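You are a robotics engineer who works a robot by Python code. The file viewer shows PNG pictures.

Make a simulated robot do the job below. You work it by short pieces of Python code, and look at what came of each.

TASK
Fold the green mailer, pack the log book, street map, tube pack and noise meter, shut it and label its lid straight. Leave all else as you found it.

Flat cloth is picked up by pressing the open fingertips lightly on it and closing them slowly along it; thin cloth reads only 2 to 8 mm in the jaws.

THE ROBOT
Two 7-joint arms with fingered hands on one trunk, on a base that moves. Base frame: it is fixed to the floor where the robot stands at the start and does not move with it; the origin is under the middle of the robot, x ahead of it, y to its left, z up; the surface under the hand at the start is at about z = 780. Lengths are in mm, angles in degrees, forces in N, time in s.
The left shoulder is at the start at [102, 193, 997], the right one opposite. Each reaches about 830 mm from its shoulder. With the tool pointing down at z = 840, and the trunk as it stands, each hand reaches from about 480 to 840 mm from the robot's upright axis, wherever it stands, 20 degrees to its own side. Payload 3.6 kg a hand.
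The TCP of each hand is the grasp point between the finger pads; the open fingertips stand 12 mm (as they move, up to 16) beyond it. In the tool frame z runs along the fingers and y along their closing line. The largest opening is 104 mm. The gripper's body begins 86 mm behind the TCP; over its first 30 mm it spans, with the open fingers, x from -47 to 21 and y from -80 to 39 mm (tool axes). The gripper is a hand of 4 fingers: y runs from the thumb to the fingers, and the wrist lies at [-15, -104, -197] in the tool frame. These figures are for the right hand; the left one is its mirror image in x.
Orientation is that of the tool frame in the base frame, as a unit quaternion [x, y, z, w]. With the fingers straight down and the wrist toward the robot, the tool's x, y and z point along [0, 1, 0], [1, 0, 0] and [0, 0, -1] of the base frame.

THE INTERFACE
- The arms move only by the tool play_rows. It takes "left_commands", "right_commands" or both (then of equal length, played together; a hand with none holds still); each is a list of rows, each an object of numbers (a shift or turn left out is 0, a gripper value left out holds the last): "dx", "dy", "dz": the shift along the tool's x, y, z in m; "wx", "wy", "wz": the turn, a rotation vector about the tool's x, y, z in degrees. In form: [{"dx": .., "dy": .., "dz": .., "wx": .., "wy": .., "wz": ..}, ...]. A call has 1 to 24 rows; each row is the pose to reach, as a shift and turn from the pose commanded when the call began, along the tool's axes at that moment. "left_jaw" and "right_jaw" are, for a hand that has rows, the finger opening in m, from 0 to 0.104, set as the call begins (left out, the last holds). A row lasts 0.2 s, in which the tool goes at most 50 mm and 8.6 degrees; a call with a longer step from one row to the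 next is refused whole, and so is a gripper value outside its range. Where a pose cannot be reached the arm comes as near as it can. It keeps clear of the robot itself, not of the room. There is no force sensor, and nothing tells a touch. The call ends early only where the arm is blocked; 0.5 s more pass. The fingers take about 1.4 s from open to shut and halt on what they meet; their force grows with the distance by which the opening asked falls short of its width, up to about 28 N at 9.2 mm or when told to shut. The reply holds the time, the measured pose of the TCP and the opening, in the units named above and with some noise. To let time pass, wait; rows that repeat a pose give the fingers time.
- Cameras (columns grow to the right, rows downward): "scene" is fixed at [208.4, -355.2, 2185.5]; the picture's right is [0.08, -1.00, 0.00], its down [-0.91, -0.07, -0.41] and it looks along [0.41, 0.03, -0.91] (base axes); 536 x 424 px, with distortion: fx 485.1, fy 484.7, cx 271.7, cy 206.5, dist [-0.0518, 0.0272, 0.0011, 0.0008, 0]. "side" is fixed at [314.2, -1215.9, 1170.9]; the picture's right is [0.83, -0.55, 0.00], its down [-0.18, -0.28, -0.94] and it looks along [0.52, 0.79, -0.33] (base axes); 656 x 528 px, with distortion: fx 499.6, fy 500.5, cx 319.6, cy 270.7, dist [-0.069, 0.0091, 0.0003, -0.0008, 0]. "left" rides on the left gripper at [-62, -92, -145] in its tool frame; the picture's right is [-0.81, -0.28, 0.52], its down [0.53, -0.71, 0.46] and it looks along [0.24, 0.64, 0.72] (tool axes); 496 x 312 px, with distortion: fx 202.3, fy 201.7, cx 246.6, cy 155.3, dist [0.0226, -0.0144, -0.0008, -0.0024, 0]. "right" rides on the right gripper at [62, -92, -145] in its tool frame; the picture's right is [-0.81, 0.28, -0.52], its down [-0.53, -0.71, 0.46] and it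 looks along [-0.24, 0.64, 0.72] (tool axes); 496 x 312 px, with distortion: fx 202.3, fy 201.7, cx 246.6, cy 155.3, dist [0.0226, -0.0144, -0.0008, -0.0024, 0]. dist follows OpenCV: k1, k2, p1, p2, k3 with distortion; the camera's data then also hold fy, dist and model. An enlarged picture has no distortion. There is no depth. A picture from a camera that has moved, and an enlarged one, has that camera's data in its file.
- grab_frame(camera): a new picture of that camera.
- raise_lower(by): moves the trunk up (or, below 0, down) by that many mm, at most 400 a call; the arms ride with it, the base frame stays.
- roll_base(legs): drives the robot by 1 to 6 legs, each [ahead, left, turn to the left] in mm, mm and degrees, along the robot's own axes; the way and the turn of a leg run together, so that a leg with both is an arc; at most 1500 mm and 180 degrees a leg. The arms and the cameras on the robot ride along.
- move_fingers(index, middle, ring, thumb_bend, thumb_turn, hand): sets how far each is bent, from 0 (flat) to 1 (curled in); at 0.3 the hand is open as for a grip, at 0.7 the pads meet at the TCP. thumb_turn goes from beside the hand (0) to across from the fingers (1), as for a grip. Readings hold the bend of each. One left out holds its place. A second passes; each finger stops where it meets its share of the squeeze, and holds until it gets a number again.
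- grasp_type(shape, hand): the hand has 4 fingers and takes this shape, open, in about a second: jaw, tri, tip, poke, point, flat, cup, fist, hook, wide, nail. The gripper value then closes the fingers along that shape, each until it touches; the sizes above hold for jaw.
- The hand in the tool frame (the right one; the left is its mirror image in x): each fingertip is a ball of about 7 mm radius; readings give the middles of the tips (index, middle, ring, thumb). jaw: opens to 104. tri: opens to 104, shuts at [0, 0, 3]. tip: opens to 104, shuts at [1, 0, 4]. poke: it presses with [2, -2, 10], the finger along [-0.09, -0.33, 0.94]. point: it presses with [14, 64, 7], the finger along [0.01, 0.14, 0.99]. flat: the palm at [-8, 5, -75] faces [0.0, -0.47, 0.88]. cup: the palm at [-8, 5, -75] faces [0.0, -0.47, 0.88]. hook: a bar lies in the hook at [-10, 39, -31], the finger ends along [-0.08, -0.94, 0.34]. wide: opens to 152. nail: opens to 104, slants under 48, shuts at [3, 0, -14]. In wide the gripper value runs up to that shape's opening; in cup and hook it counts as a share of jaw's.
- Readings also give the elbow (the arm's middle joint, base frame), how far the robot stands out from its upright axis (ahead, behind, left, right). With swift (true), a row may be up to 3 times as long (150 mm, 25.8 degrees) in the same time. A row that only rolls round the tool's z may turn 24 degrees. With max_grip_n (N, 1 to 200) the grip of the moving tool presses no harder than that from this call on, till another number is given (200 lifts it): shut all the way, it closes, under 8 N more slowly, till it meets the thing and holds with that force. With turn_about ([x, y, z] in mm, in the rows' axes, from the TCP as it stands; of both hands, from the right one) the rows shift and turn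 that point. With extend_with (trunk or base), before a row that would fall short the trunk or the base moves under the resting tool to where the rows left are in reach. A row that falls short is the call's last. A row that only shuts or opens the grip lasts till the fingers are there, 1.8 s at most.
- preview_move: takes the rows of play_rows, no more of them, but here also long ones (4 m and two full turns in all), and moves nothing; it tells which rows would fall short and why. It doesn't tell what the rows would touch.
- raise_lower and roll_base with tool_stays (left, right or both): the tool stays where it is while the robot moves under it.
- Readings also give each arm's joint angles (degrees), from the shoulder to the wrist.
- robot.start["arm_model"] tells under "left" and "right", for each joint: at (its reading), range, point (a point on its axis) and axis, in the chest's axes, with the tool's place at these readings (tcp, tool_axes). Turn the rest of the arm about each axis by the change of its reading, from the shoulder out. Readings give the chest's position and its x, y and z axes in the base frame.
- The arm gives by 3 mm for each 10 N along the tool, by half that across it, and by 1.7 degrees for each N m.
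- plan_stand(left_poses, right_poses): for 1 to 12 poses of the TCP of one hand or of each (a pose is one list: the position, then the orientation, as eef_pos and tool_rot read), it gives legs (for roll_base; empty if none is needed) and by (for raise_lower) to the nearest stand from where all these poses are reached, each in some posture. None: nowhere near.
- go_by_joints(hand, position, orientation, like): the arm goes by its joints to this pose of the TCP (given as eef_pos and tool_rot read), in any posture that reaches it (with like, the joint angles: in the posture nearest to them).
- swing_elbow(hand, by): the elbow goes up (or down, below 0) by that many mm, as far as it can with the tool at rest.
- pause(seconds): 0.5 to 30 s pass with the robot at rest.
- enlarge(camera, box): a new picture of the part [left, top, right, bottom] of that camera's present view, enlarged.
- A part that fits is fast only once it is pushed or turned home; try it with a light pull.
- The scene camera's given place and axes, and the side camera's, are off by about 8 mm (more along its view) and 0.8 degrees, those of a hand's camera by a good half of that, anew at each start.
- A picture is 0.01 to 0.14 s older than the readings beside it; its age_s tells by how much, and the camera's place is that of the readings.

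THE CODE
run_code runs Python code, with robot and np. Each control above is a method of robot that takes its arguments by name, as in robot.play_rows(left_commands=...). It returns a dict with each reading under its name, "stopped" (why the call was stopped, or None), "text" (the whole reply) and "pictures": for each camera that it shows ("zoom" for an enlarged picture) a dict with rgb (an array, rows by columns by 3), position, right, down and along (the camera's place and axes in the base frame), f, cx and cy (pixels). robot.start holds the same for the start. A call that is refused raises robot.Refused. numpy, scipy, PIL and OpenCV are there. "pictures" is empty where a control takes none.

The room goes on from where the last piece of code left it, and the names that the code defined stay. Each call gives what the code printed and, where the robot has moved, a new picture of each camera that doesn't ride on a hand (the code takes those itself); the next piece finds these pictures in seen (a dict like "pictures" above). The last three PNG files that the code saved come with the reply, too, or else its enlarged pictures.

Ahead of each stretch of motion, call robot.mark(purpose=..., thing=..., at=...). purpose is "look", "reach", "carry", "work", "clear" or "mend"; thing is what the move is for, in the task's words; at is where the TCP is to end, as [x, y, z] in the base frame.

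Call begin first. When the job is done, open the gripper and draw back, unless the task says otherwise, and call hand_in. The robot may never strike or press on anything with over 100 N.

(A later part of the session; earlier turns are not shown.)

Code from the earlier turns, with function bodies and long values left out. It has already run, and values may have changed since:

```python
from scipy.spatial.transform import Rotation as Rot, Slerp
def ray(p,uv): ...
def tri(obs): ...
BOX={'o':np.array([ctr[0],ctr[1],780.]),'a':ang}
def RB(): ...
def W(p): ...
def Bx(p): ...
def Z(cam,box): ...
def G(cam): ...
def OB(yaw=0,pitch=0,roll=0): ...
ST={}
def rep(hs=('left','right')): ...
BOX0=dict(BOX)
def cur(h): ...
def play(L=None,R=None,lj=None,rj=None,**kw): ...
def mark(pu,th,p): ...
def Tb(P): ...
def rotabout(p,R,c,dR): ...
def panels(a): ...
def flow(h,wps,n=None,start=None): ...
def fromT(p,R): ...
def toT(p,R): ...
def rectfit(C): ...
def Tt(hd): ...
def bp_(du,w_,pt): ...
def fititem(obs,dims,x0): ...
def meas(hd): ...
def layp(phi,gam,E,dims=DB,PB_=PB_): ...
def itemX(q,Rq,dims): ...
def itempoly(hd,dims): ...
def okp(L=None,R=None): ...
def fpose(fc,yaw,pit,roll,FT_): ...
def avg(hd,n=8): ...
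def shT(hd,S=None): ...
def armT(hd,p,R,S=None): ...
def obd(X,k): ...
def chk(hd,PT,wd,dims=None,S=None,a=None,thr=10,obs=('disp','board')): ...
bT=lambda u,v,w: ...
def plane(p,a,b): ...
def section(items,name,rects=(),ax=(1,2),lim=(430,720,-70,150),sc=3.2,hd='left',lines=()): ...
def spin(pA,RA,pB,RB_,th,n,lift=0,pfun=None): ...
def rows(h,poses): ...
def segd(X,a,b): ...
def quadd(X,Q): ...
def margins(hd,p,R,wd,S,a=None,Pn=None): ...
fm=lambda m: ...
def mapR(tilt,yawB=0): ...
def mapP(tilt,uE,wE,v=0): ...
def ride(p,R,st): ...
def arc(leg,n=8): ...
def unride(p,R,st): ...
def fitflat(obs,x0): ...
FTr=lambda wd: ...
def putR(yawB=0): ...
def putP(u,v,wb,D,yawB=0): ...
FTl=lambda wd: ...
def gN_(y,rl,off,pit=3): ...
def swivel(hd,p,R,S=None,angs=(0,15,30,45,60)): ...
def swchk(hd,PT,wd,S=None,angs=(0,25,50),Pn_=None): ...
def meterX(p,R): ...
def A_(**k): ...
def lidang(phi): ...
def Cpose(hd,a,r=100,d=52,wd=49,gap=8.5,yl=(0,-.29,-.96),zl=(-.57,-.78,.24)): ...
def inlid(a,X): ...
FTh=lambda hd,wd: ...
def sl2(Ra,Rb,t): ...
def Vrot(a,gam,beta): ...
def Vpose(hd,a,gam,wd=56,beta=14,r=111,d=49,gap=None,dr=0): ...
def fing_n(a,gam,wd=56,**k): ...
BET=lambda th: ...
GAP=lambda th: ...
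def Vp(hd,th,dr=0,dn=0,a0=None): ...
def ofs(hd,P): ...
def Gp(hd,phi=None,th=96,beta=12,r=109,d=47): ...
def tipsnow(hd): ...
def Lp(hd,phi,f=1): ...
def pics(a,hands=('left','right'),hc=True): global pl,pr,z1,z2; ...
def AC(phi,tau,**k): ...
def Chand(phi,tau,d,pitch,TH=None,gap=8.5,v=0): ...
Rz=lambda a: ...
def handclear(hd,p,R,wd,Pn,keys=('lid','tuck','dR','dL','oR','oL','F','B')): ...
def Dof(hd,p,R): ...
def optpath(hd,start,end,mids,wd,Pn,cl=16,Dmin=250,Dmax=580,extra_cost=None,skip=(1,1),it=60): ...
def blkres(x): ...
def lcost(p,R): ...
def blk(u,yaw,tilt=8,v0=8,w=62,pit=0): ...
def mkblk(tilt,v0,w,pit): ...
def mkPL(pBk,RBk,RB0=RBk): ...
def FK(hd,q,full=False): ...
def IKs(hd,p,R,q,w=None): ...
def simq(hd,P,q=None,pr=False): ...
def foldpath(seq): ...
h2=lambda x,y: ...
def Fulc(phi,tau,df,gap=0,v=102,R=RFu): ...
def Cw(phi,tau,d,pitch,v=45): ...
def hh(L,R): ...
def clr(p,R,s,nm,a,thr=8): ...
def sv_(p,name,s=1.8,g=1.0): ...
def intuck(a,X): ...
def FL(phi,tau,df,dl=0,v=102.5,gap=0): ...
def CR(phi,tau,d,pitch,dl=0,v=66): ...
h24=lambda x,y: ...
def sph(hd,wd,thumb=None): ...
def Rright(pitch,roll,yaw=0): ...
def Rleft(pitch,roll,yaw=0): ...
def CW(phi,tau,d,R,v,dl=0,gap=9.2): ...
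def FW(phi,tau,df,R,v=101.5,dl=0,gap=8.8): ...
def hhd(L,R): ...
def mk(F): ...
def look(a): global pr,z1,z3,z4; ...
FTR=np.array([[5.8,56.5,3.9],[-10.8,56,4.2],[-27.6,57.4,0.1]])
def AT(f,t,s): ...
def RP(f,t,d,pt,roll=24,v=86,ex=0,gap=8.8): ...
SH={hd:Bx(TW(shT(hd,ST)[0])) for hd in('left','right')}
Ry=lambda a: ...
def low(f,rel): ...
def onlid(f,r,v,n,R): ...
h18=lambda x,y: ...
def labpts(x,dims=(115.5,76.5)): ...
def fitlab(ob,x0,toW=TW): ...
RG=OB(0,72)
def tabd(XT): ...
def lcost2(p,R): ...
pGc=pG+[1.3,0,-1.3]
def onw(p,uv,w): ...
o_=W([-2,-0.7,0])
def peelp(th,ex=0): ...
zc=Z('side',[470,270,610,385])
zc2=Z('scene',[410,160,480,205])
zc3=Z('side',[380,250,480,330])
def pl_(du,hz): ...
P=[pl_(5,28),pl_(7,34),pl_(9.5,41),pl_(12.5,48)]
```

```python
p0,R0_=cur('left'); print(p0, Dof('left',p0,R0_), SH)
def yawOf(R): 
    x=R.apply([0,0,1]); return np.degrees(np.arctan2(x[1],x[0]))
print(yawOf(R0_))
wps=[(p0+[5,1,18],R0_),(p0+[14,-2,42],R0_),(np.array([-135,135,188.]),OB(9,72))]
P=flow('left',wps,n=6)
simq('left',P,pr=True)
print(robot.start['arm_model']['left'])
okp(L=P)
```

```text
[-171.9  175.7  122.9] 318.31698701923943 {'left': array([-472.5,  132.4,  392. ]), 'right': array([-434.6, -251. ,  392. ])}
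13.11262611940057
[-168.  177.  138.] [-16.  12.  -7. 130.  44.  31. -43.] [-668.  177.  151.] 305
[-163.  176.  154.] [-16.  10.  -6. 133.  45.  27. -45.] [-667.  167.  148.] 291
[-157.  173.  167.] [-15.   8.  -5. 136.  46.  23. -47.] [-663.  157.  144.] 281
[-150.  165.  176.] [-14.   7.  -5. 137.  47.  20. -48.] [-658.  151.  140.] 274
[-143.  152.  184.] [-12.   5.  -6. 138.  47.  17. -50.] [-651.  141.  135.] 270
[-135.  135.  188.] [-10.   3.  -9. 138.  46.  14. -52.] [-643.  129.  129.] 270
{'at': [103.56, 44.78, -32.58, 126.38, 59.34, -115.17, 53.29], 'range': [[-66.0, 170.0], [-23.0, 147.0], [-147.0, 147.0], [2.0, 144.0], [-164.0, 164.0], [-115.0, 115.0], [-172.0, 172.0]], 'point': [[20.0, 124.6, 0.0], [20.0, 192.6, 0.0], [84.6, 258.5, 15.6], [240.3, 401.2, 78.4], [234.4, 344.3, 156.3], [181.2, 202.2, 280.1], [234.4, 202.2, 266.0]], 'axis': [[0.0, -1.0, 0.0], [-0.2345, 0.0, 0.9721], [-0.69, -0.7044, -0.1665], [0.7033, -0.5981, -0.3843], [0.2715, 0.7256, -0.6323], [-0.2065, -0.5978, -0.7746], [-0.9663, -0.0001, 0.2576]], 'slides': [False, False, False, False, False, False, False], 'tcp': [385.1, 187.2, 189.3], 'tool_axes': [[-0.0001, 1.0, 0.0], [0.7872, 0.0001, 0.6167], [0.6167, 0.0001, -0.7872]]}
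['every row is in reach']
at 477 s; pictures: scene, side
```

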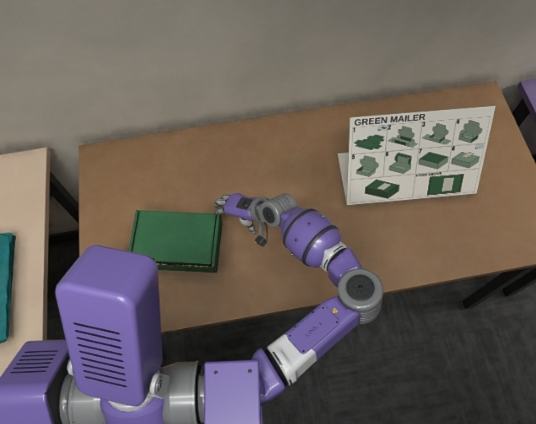

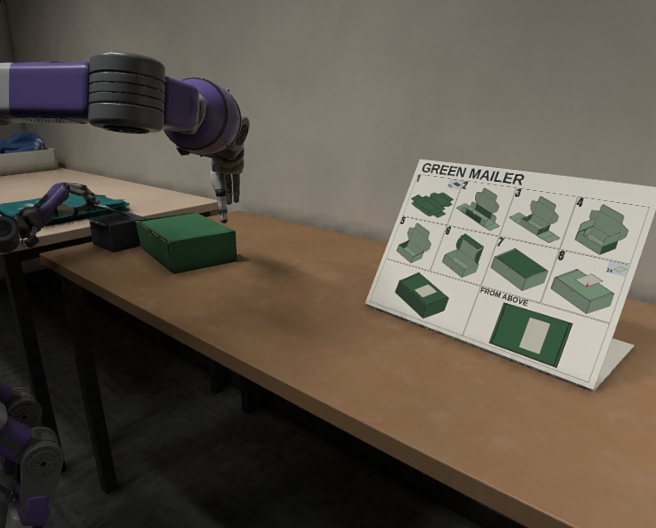

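```python
P=P[:4]
mark('carry','label',P[-1][0]); r=play(L=P); rep(('left',))
zl=Z('side',[55,150,165,245]); sv_(zl,'o1.png',2,0.7)
pl=G('left'); sv_(pl,'o2.png',2.4,0.8)
pr=G('right'); sv_(pr,'o3.png',2.4,0.8)
```

```text
left tcp [-151.5  166.4  176.7] err [-1.3  1.   0.5] rot err [ 0.2  0.2 -0.1] w 0.0 jaw q [-13.  12.  -8. 137.  57.  24. -57.] el [-657.  176.  142.]
   tips [[-145.1, 162.8, 182.0], [-148.1, 178.5, 181.4], [-155.7, 193.3, 180.3], [-151.3, 166.5, 170.5]]
t 478.9 base [180.5, -91.4, 7.3] chest [-471.6  -58.5  401.2]
at 479 s; pictures: scene, side, o1.png, o2.png, o3.png
```

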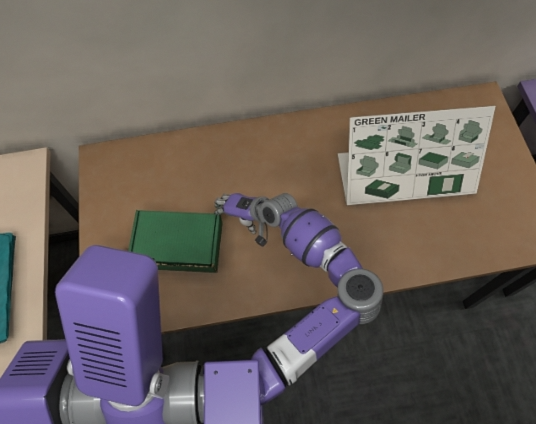

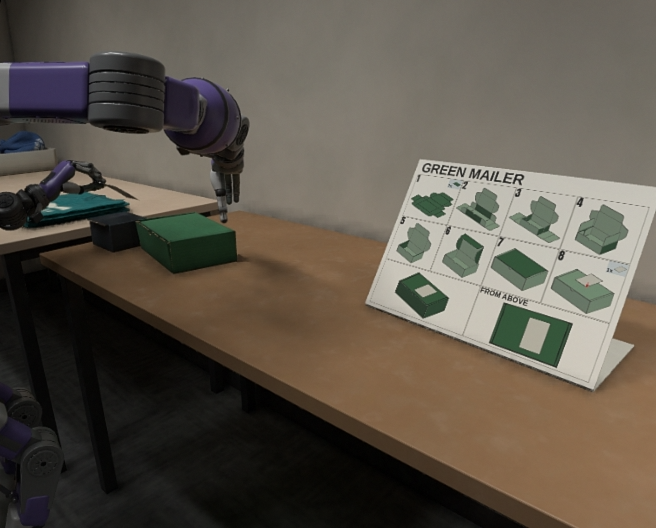

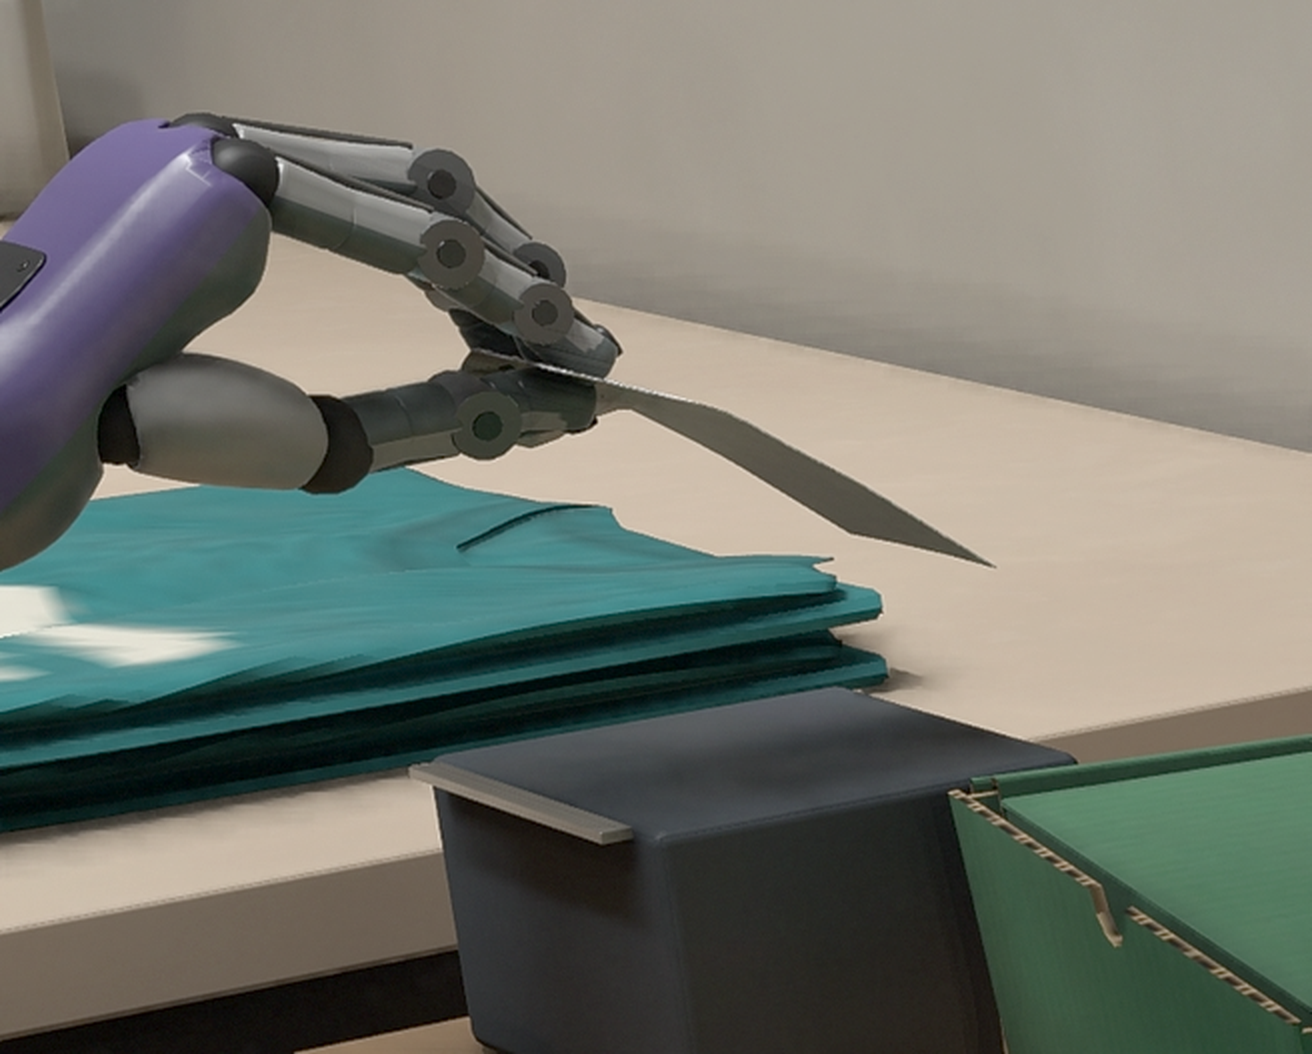

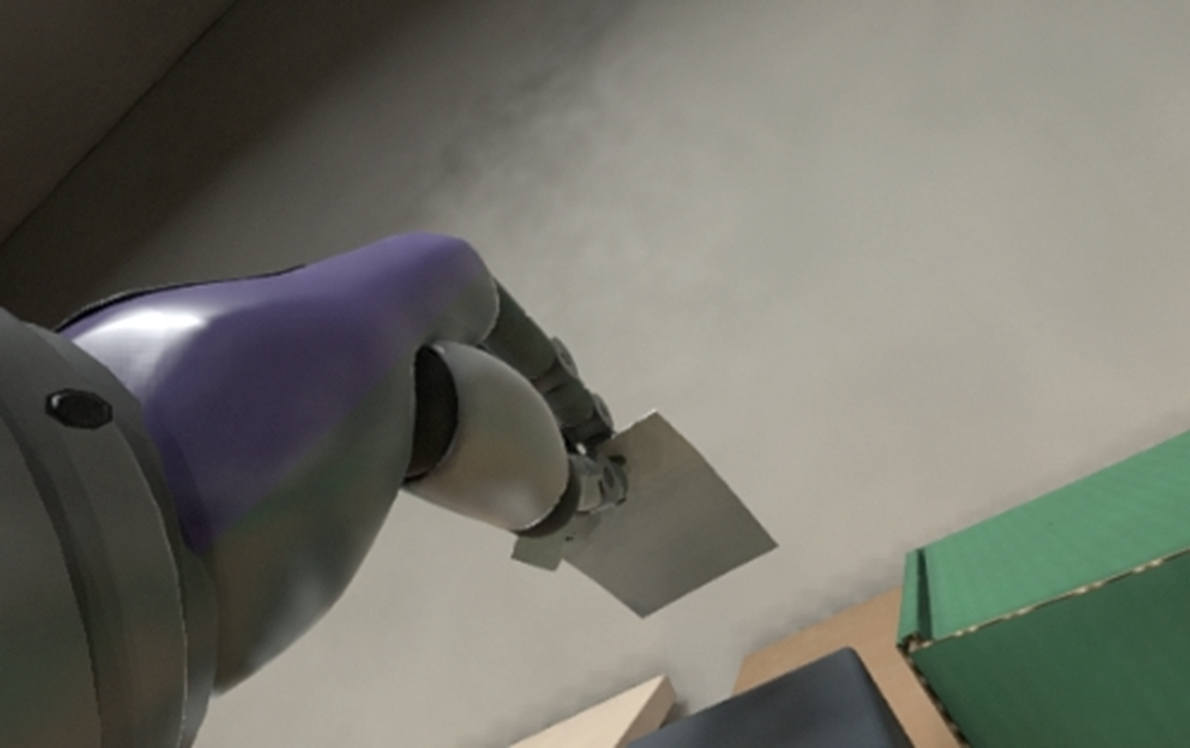

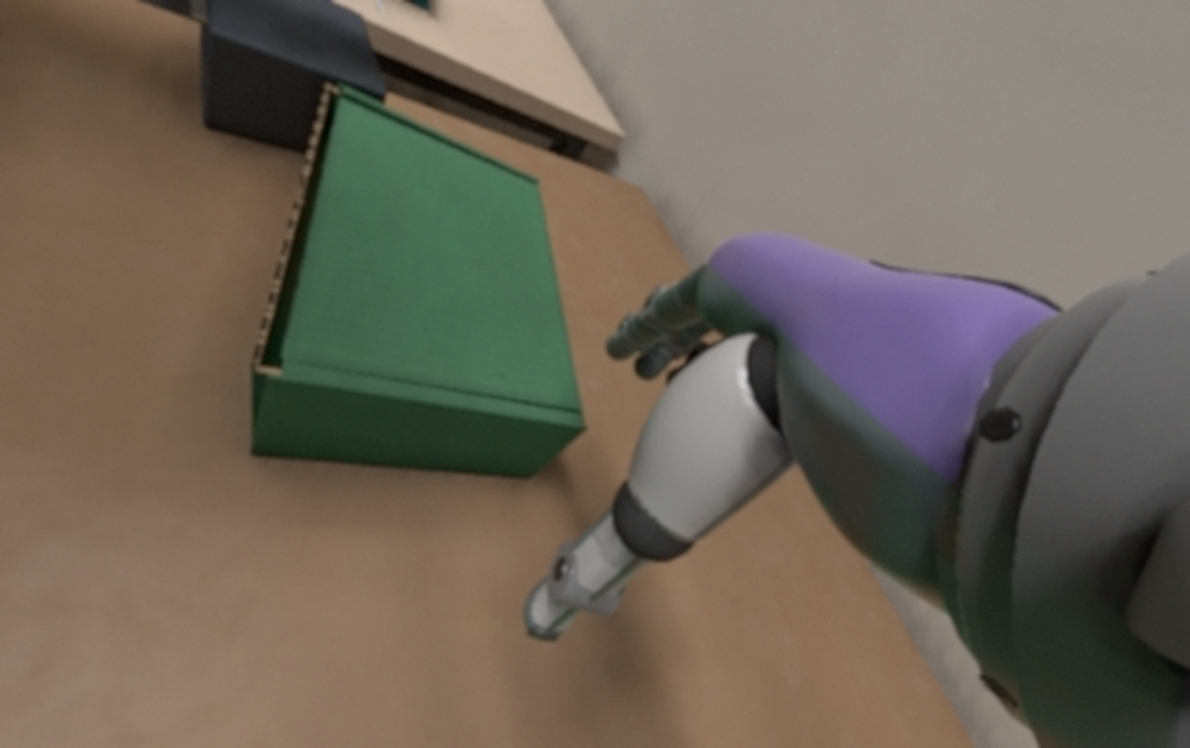

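```python
pT,RT=Bx(ST['left_eef_pos']),RB().inv()*Rot.from_quat(ST['left_tool_rot'])
for k,s_,l_ in [('BR',(996,567),(777,546)),('BL',(852,533),(642,618)),('FL',(470,352),(511,557)),('FR',(578,378),(657,410))]:
    X,e=tri([(zl,h2(*s_)),(pl,h24(*l_))]); print(k,Bx(X).round(1),Rz(-yawOf(RT)).apply(Bx(X)-pT).round(1),e)
print(yawOf(RT))
zh=Z('left',[200,150,340,270]); sv_(zh,'o1.png',2.4,0.8)
zl2=Z('side',[85,170,145,210]); sv_(zl2,'o2.png',2,0.7)
```

```text
BR [-60.1 152.1 123.3] [ 86.7 -32.2 -53.4] [0.6, 0.6]
BL [-74.4 226.8 121.5] [ 87.6  43.8 -55.2] [0.8, 0.8]
FL [-157.   216.7  171.2] [ 4.6 50.4 -5.5] [4.3, 4.3]
FR [-153.   133.2  181.2] [ -8.1 -32.2   4.5] [1.5, 1.5]
11.506130336839389
at 479 s; pictures: o1.png, o2.png
```

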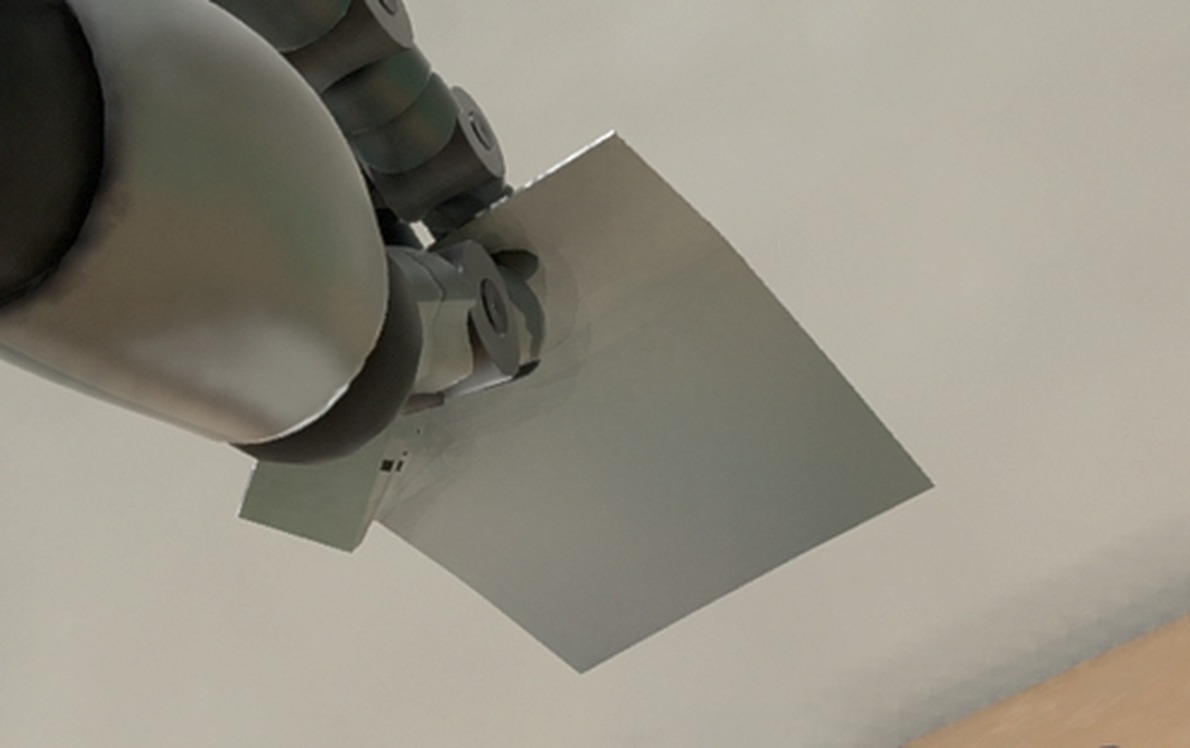

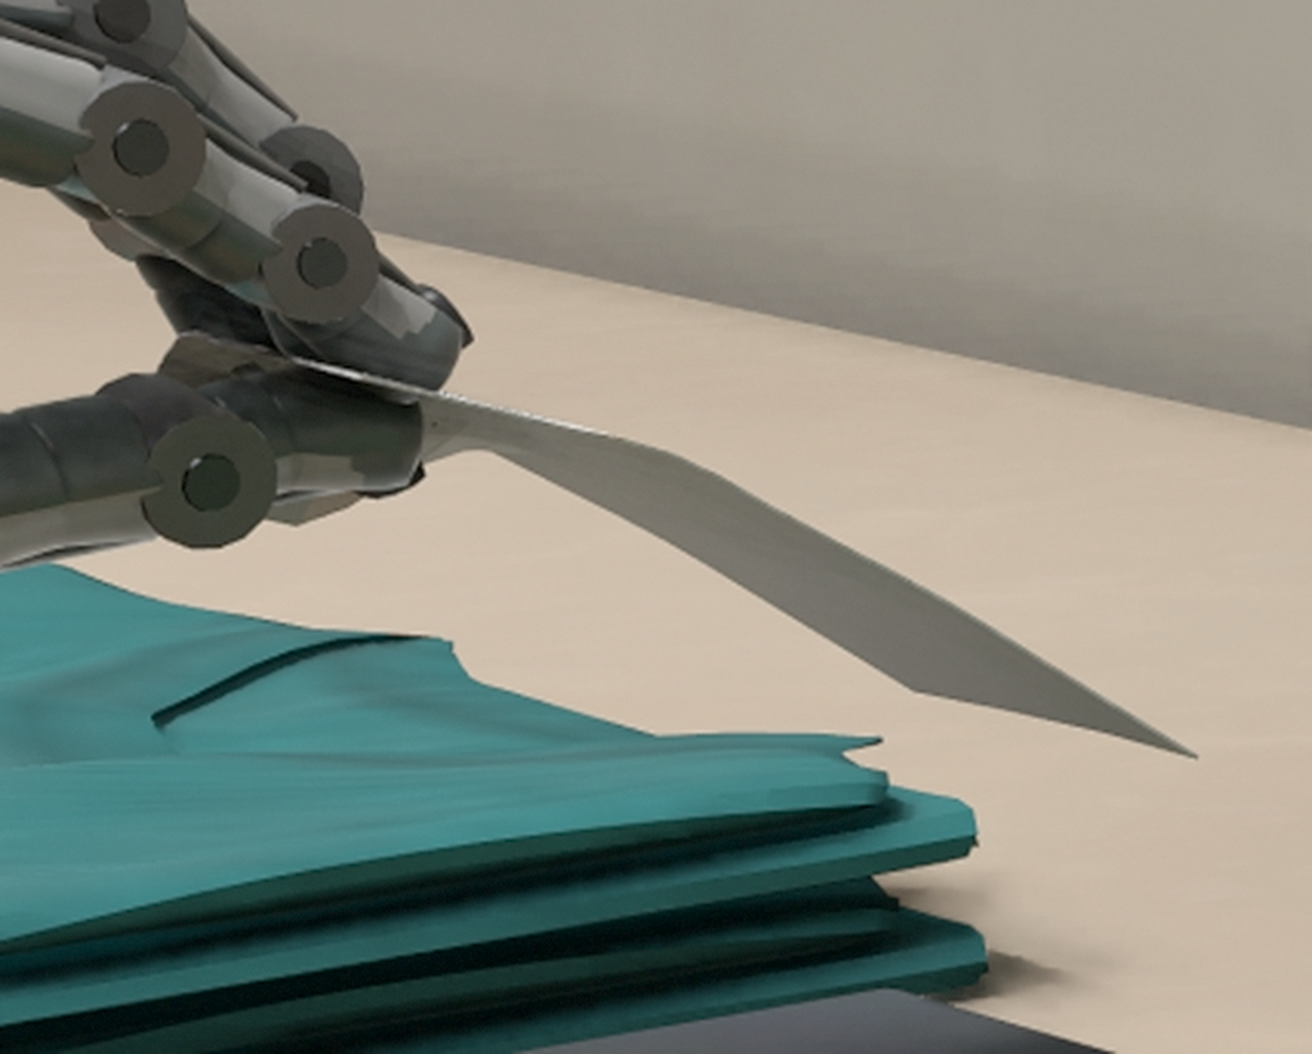

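```python
yw=yawOf(RT)
def hf(X): return Rz(-yw).apply(Bx(X)-pT)
for k,s_,l_ in [('BR',(1197,757),(934,486)),('BL',(915,690),(581,674)),('H1R',(670,452),(724,238)),('H1L',(485,450),(378,520)),('Wing',(297,524),(352,551)),('FL',(160,372),(239,517)),('FR',(420,392),(614,130))]:
    X,e=tri([(zl2,h2(*s_)),(zh,h24(*l_))]); print(k,hf(X).round(1),e)
# crease on front edge: ray intersect u=-9
v=ray(zl2,h2(180,333))[0]; o=zl2['position']; A=hf(o); B=hf(o+v*1000); 
for uu in (-12,-9,-6): t=(uu-A[0])/(B[0]-A[0]); print((A+(B-A)*t).round(1))
print(tipsnow('left')); print(ST['left_fingertips'])
a=AC(-1,88); Pn_=panels(a)
sL0,nL0=sph('left',0); sL14,_=sph('left',14)
for pt in (72,65,58,50):
  for w_ in (100,105,110,115):
    p=np.array([-42,-26,w_]); R=OB(0,pt)
    print(pt,w_,round(Dof('left',p,R)),'|',clr(p,R,sL0,nL0,a,12),'|',clr(p,R,sL14,nL0,a,12))
```

```text
BR [ 86.5 -32.8 -54.1] [0.2, 0.2]
BL [ 87.2  43.7 -55.9] [0.4, 0.4]
H1R [ 25.2 -31.8  -8.1] [0.5, 0.5]
H1L [ 35.7  43.8 -18.1] [0.5, 0.5]
Wing [  7.5  35.  -22.8] [0.4, 0.4]
FL [ 0.4 47.6 -8.1] [3.3, 3.3]
FR [ -4.4 -31.5   4.5] [2.6, 2.6]
[-12.   12.8   5. ]
[-9.  20.2  3.9]
[-6.  27.6  2.7]
[[555. 147. 961.]
 [552. 163. 961.]
 [543. 177. 959.]
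 [550. 151. 951.]]
[[-4.8, 6.8, 3.6], [11.2, 6.2, 4.0], [27.2, 3.7, 0.0], [0.0, -5.8, 2.1]]
72 100 417 | F/th:1.3 lid/th:4.2 tuck/th:4.2 | F/th:-2.0 lid/th:-0.2 tuck/th:0.3
72 105 413 | F/th:6.1 lid/th:9.2 tuck/th:9.2 | F/th:2.9 lid/th:4.8 tuck/th:5.3
72 110 409 | F/th:11.0 | F/th:7.8 lid/th:9.8 tuck/th:10.3
72 115 405 |  | 
65 100 394 | F/th:5.9 lid/th:7.1 tuck/th:8.0 | F/th:2.6 lid/th:1.5 tuck/th:4.1
65 105 391 | F/th:10.9 | F/th:7.6 lid/th:6.5 tuck/th:8.8
65 110 387 |  | lid/th:11.5
65 115 383 |  | 
58 100 374 | F/th:10.7 lid/th:7.8 tuck/th:11.4 | F/th:7.3 lid/th:2.1 tuck/th:6.8
58 105 370 |  | F/th:11.9 lid/th:7.1 tuck/th:11.7
58 110 367 |  | 
58 115 363 |  | 
50 100 355 | lid/th:8.2 | F/th:11.6 lid/th:3.0 tuck/th:10.3
50 105 351 |  | lid/th:8.0
50 110 348 |  | 
50 115 345 |  |
at 479 s; pictures: scene, side
```

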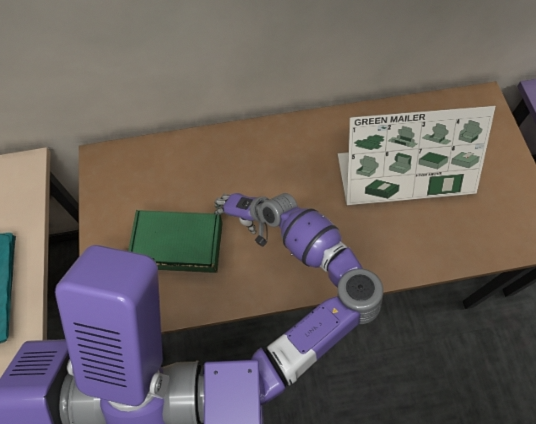

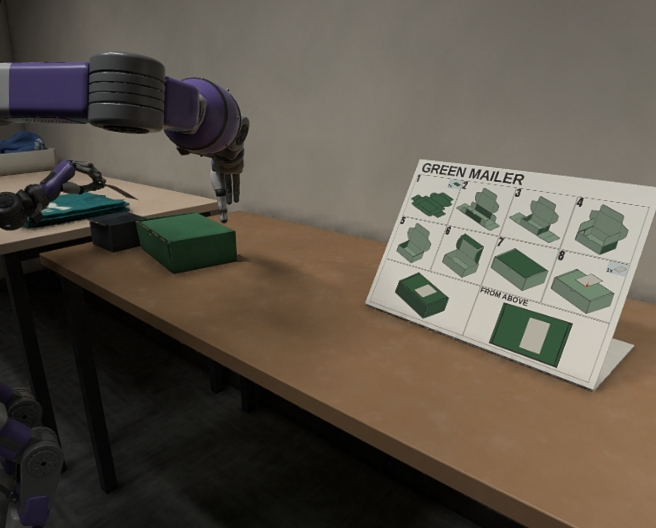

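```python
print(FTR, FTr if 'FTr' in globals() else None)
print(ST['right_fingertips'])
for wd in (0,8,20,35):
    s_,n_=sph('right',wd); print(wd,[s_[[i for i,n in enumerate(n_) if n.startswith(k)][-1]].round(1).tolist() for k in('ix','md','rg','th')])
print(robot.preview_move(right_commands=[{'dx':0.0}],right_jaw=0.008)['text'])
```

```text
[[  5.8  56.5   3.9]
 [-10.8  56.    4.2]
 [-27.6  57.4   0.1]] <function <lambda> at 0x7f1b892bcc20>
[[5.7, 57.1, 3.0], [-11.2, 57.0, 4.6], [-26.5, 58.0, -0.2], [-0.8, -57.7, 1.7]]
0 [[8.5, 21.8, -66.8, 9.8], [-10.2, 28.5, -72.0, 9.8], [-28.0, 30.0, -69.2, 9.8], [0.0, -29.8, -77.5, 14.0]]
8 [[8.5, 22.1, -66.9, 9.8], [-10.3, 28.9, -72.2, 9.8], [-28.0, 30.4, -69.4, 9.8], [0.0, -30.1, -77.5, 14.0]]
20 [[8.5, 22.7, -67.0, 9.8], [-10.2, 29.6, -72.5, 9.8], [-28.0, 31.0, -69.7, 9.8], [0.0, -30.6, -77.6, 14.0]]
35 [[8.5, 23.4, -67.3, 9.8], [-10.2, 30.4, -72.8, 9.8], [-28.0, 31.8, -70.0, 9.8], [0.0, -31.2, -77.7, 14.0]]
every row is in reach
right fingertips at the last pose, as now bent (base frame): [[756.0, -139.0, 934.0], [772.0, -145.0, 933.0], [787.0, -151.0, 937.0], [716.0, -245.0, 919.0]]
at 479 s; pictures: scene, side
```

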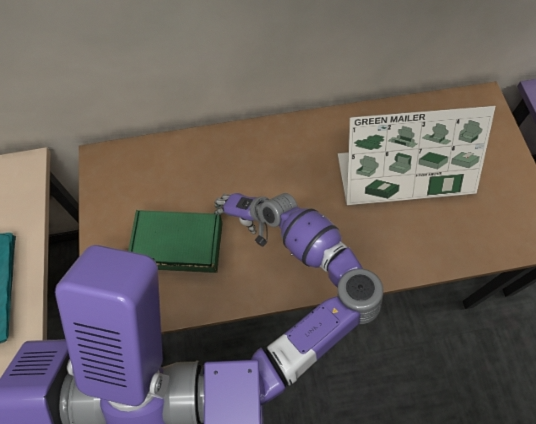

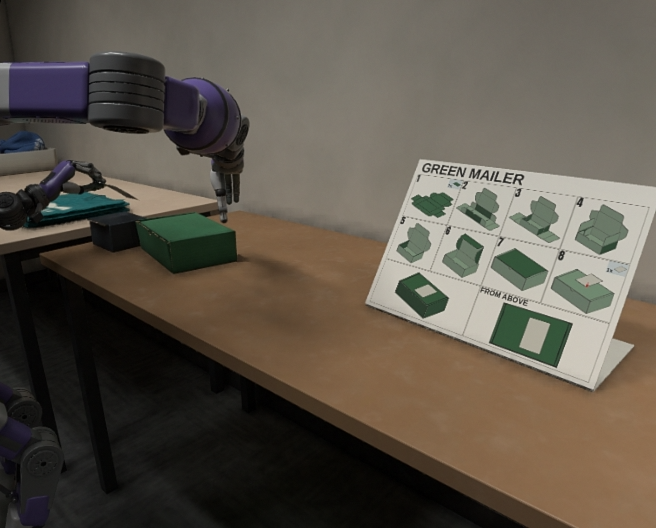

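```python
TIP8=np.array([[5.8,11.5,4.6],[-11,11.3,5.3],[-27,12,1.0],[0,-12,3.5]])
def lidw(u): return 79.3-(80-u)*np.tan(np.radians(1.0))
def pressp(u,v,R,hgt,err=np.zeros(3)):
    off=R.apply(TIP8); p=np.array([u,v,lidw(u)+7+hgt])-off[1]; return p-err,R
sR,nR=sph('right',8); sL,nL=sph('left',0)
RLp=OB(0.6,72,1.3)
Lh=(np.array([-29.3,-26.4,143.]),RLp); Ll=(np.array([-40.3,-26.4,107.]),RLp)
for yw_ in (0,15,25,35):
    R=OB(yw_,0,13); Rp=pressp(42,-29,R,0); print(yw_,hh(Ll,Rp),round(Dof('right',*Rp)),(Rp[0]+R.apply(TIP8)).round(1).tolist(),simq('right',[(np.array([35,-120,135.]),OB(45,4,6)),Rp])[-1].round())
PL=flow('left',[(np.array([-112,100,172.]),OB(8,72)),(np.array([-55,10,154.]),OB(2.5,72,1)),Lh],n=9)
simq('left',PL,pr=True)
print([round(handclear('left',p,R,0,Pn_)) for p,R in PL],[round(lcost2(p,R),1) for p,R in PL])
Rm=(np.array([42,-128,132.]),OB(44,3,8))
PR=flow('right',[Rm],n=9)
print([hh(l,r_) for l,r_ in zip(PL,PR)],[round(handclear('right',p,R,100*(1-i/8) if i<8 else 8,Pn_)) for i,(p,R) in enumerate(PR)])
okp(L=PL,R=PR)
```

```text
0 ix0/th1:27 415 [[42.2, -12.8, 90.1], [42.0, -29.0, 85.6], [42.7, -45.6, 86.2], [18.7, -18.7, 89.9]] [ 145.    6. -149.  104.   44.  -33.  142.]
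15 ix0/th1:27 419 [[38.0, -13.3, 90.1], [42.0, -29.0, 85.6], [47.0, -44.8, 86.2], [16.8, -25.1, 89.9]] [ 135.   22. -134.  103.   46.  -33.  108.]
25 ix0/th1:29 428 [[35.3, -14.2, 90.1], [42.0, -29.0, 85.6], [49.6, -43.7, 86.2], [16.5, -29.5, 89.9]] [ 128.   29. -125.  101.   55.  -31.   82.]
35 ix0/th1:32 440 [[32.9, -15.6, 90.1], [42.0, -29.0, 85.6], [52.1, -42.2, 86.2], [17.0, -33.9, 89.9]] [ 123.   32. -118.   97.   69.  -29.   54.]
[-137.  143.  175.] [-10.   9. -11. 136.  56.  22. -60.] [-643.  162.  130.] 280
[-125.  121.  174.] [ -7.   6. -14. 134.  55.  21. -62.] [-629.  148.  121.] 288
[-112.   99.  172.] [ -4.   4. -16. 132.  54.  19. -64.] [-616.  135.  113.] 298
[-98.  78. 169.] [ -2.   2. -19. 129.  53.  19. -65.] [-602.  122.  107.] 310
[-85.  56. 165.] [  1.  -0. -21. 126.  52.  19. -66.] [-587.  112.  101.] 324
[-72.  35. 160.] [  4.  -2. -23. 122.  51.  19. -67.] [-571.  103.   96.] 340
[-58.  14. 155.] [  7.  -4. -25. 119.  50.  20. -67.] [-555.   95.   92.] 357
[-44.  -6. 149.] [ 10.  -5. -27. 114.  49.  21. -67.] [-539.   88.   89.] 374
[-29. -26. 143.] [ 13.  -6. -28. 110.  49.  22. -67.] [-521.   81.   87.] 394
[97, 88, 81, 75, 69, 62, 56, 50, 43] [0.0, 0.0, 0.0, 0.0, 0.0, 0.0, 0.0, 0.0, 0.0]
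['ix0/ix2:321', 'ix0/ix2:292', 'ix0/ix2:263', 'ix0/ix2:234', 'ix0/ix2:205', 'ix0/ix1:177', 'ix0/ix1:149', 'ix0/ix1:122', 'ix0/ix0:94'] [66, 61, 57, 53, 49, 47, 44, 43, 41]
['every row is in reach']
at 479 s; pictures: scene, side
```

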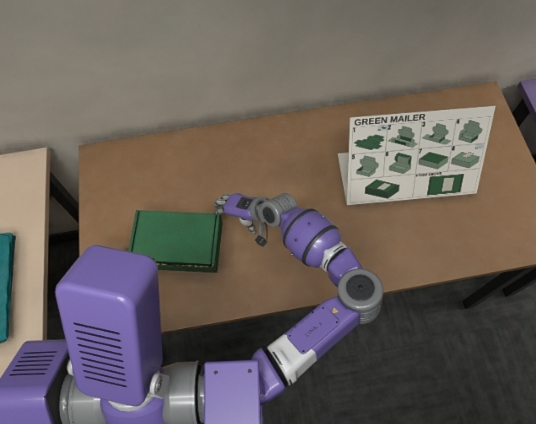

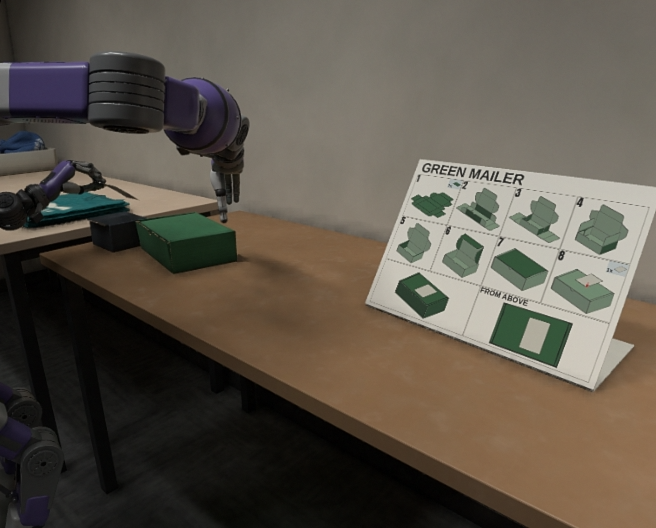

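```python
Lh=(np.array([-29.3,-26.4,145.]),RLp)
full=flow('left',[(np.array([-112,100,172.]),OB(8,72)),(np.array([-55,10,156.]),OB(2.5,72,1)),Lh],n=100)
ts=[7,18,31,44,57,70,82,92,98,100]
PL=[full[i-1] for i in ts]
PR=flow('right',[Rm],n=10)
print([round(np.linalg.norm(a_[0]-b_[0])) for a_,b_ in zip(PL,[cur('left')]+PL)])
if okp(L=PL,R=PR):
    mark('carry','label',PL[-1][0]); r=play(L=PL,R=PR,rj=8); rep()
    z1=Z('scene',[135,195,225,265]); sv_(z1,'o1.png',2.4,0.8)
    z3=Z('side',[135,170,235,250]); sv_(z3,'o2.png',2,0.7)
    zh=Z('left',[200,150,400,290]); sv_(zh,'o3.png',2.4,0.8)
```

```text
[16, 25, 30, 30, 30, 30, 27, 23, 14, 5]
['every row is in reach']
left tcp [-28.2 -27.4 144.6] err [ 1.1 -1.  -0.4] rot err [ 0.1 -0.   0.2] w 0.0 jaw q [ 24.   9. -44. 110.  78.  41. -86.] el [-471.  161.   80.]
   tips [[-22.0, -33.5, 148.4], [-23.7, -17.5, 149.7], [-28.0, -0.2, 148.4], [-28.0, -27.3, 138.4]]
right tcp [  41.6 -127.4  131. ] err [-0.4  0.6 -1. ] rot err [0.3 0.3 0. ] w 6.1 wide q [ 124.   49. -112.  100.   91.  -32.   14.] el [-193. -446.  406.]
   tips [[45.1, -114.9, 128.4], [56.8, -127.2, 126.0], [68.8, -138.3, 128.4], [33.8, -134.8, 127.1]]
t 481.3 base [180.5, -91.4, 7.3] chest [-471.5  -58.2  400.6]
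at 481 s; pictures: scene, side, o1.png, o2.png, o3.png
```

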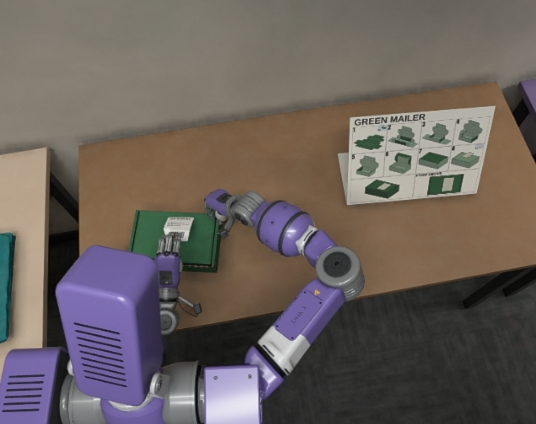

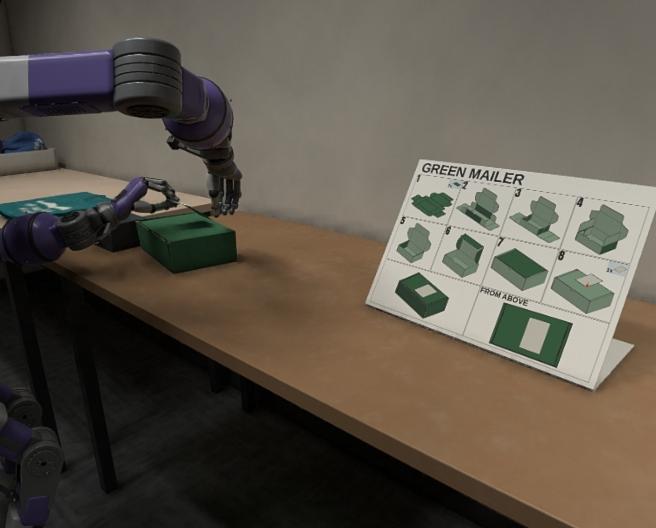

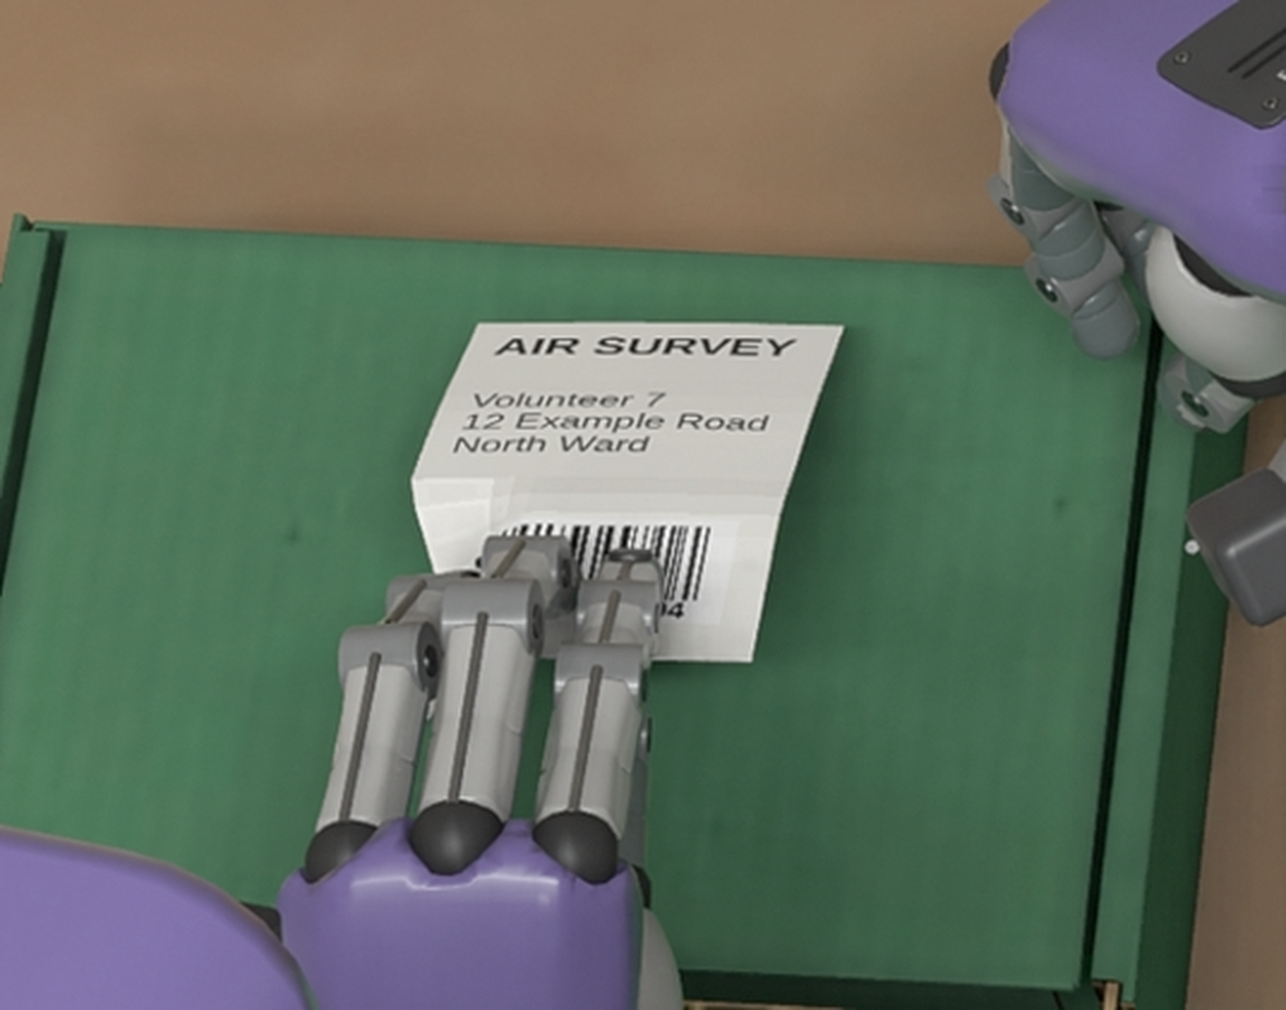

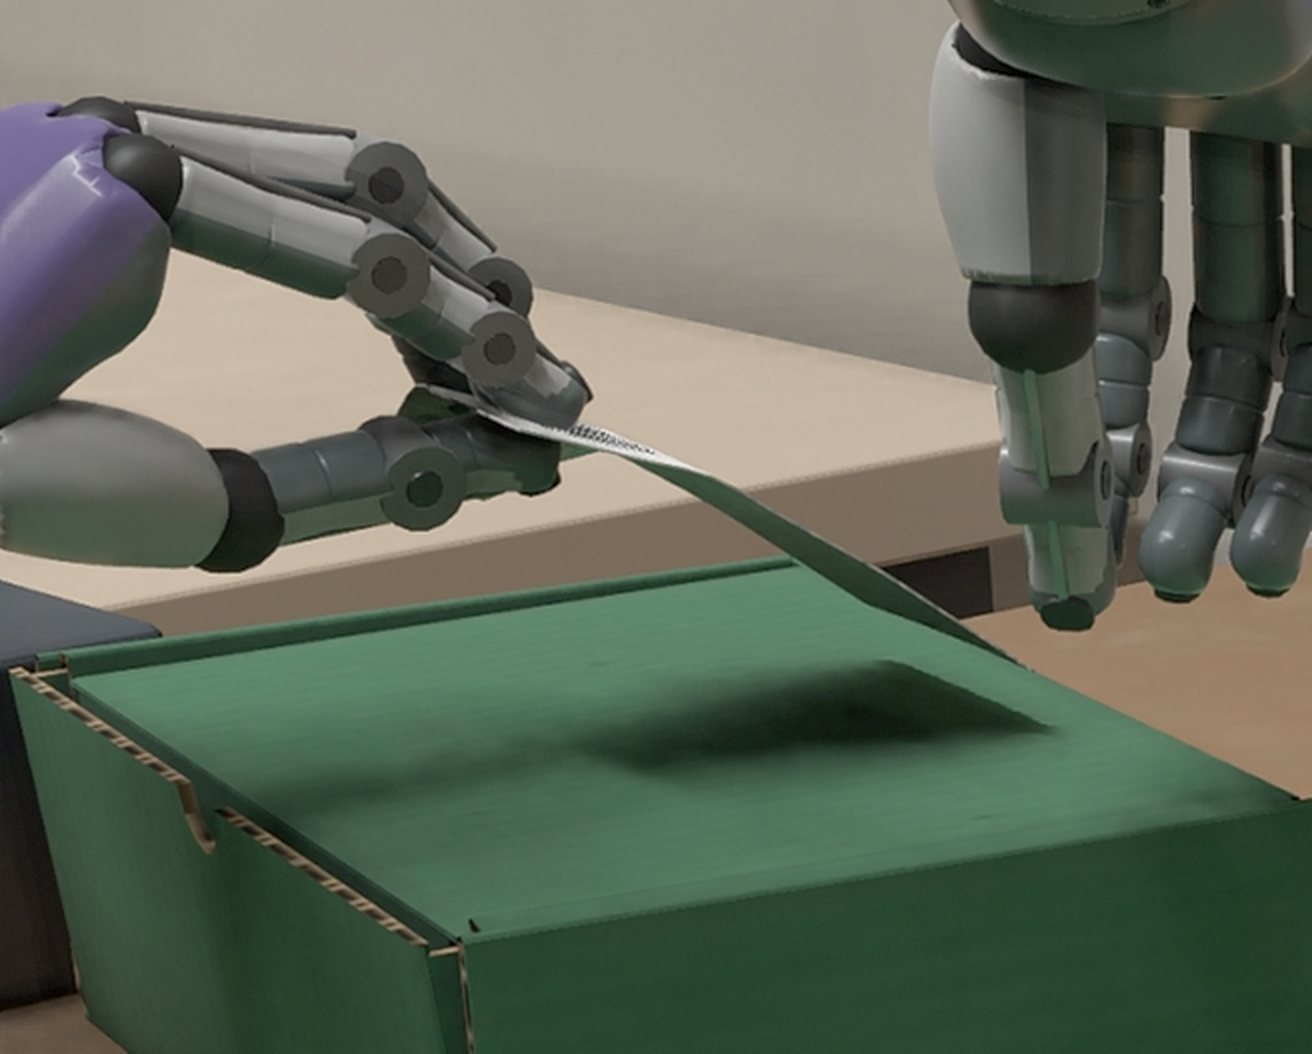

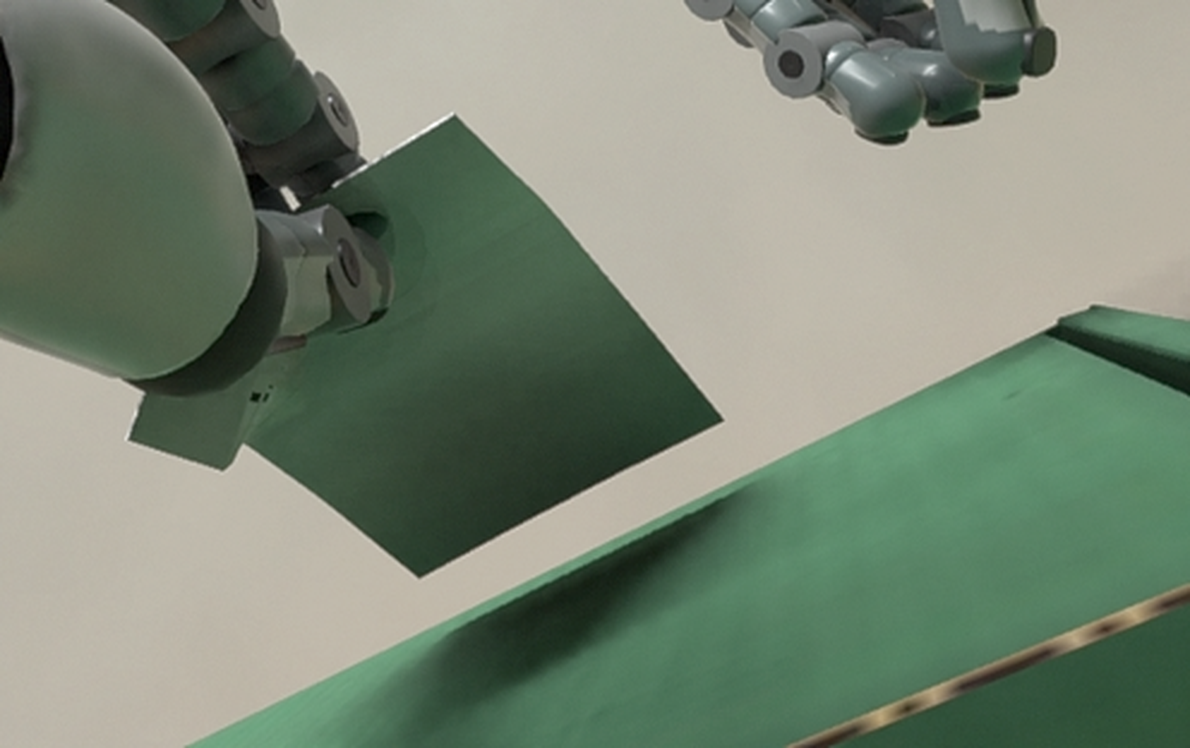

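```python
LP={}
for k,ob in [('BR',[(z1,h24(845,325)),(z3,h2(1036,672)),(zh,h24(723,420))]),('BL',[(z1,h24(478,323)),(z3,h2(868,603)),(zh,h24(420,578))]),('FR',[(z1,h24(752,661)),(zh,h24(455,113))]),('H1R',[(z1,h24(782,505)),(z3,h2(712,476))])]:
    X,e=tri(ob); LP[k]=Bx(X); print(k,LP[k].round(1),e, 'scene+hand',Bx(tri([ob[0],ob[-1]])[0]).round(1))
d=LP['BL']-LP['BR']; print('far edge yaw',np.degrees(np.arctan2(-d[0],d[1])),'roll',np.degrees(np.arctan2(d[2],d[1])),(LP['BL']+LP['BR'])/2)
d=LP['BR']-LP['FR']; print('side yaw',np.degrees(np.arctan2(d[1],d[0])))
X=onw(z1,[h24(70,226),h24(1020,267)],79); print(X)
print(onw(z1,[h24(845,325),h24(478,323)],90))
```

```text
BR [ 58.9 -54.5  91.4] [0.2, 0.3, 0.2] scene+hand [ 58.9 -54.5  91.6]
BL [56.3 21.7 90.6] [0.3, 0.3, 0.4] scene+hand [56.2 21.7 90.9]
FR [-37.7 -57.7 150.5] [0.5, 0.5] scene+hand [-37.7 -57.7 150.5]
H1R [ -1.  -55.8 137. ] [1.2, 1.2] scene+hand [ -1.  -55.8 137. ]
far edge yaw 1.9162552814828873 roll -0.5767083045675295 [ 57.6 -16.4  91. ]
side yaw 1.9275962284387071
[[ 79.4 114.4  79. ]
 [ 79.2 -87.   79. ]]
[[ 59.6 -54.1  90. ]
 [ 56.5  22.2  90. ]]
at 481 s; pictures: none, as the robot has not moved
```

```python
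p0,R0_=cur('left'); cE=(LP['BL']+LP['BR'])/2
dR=Rot.from_euler('z',-1.92,degrees=True)*Rot.from_euler('x',0.5,degrees=True)
p1,R1=rotabout(p0,R0_,cE,dR); p1=p1+[0.1,-3.6,-8.5]
P=[(p0+(p1-p0)*t,sl2(R0_,R1,t)) for t in (0.55,1)]
print(p1)
mark('carry','label',p1); r=play(L=P); rep(('left',))
z1=Z('scene',[135,195,225,265]); sv_(z1,'o1.png',2.4,0.8)
z3=Z('side',[135,170,235,250]); sv_(z3,'o2.png',2,0.7)
zh=Z('left',[200,150,400,290]); sv_(zh,'o3.png',2.4,0.8)
```

```text
[-29.5 -27.6 136.4]
left tcp [-29.9 -27.3 136.5] err [-0.4  0.2  0.1] rot err [ 0.  -0.  -0.3] w 0.0 jaw q [ 25.  11. -44. 109.  77.  40. -82.] el [-470.  175.   81.]
   tips [[-23.9, -33.7, 140.2], [-25.0, -17.6, 141.6], [-28.5, -0.2, 140.5], [-29.6, -27.2, 130.3]]
t 482.2 base [180.5, -91.5, 7.3] chest [-471.6  -58.4  400.6]
at 482 s; pictures: scene, side, o1.png, o2.png, o3.png
```

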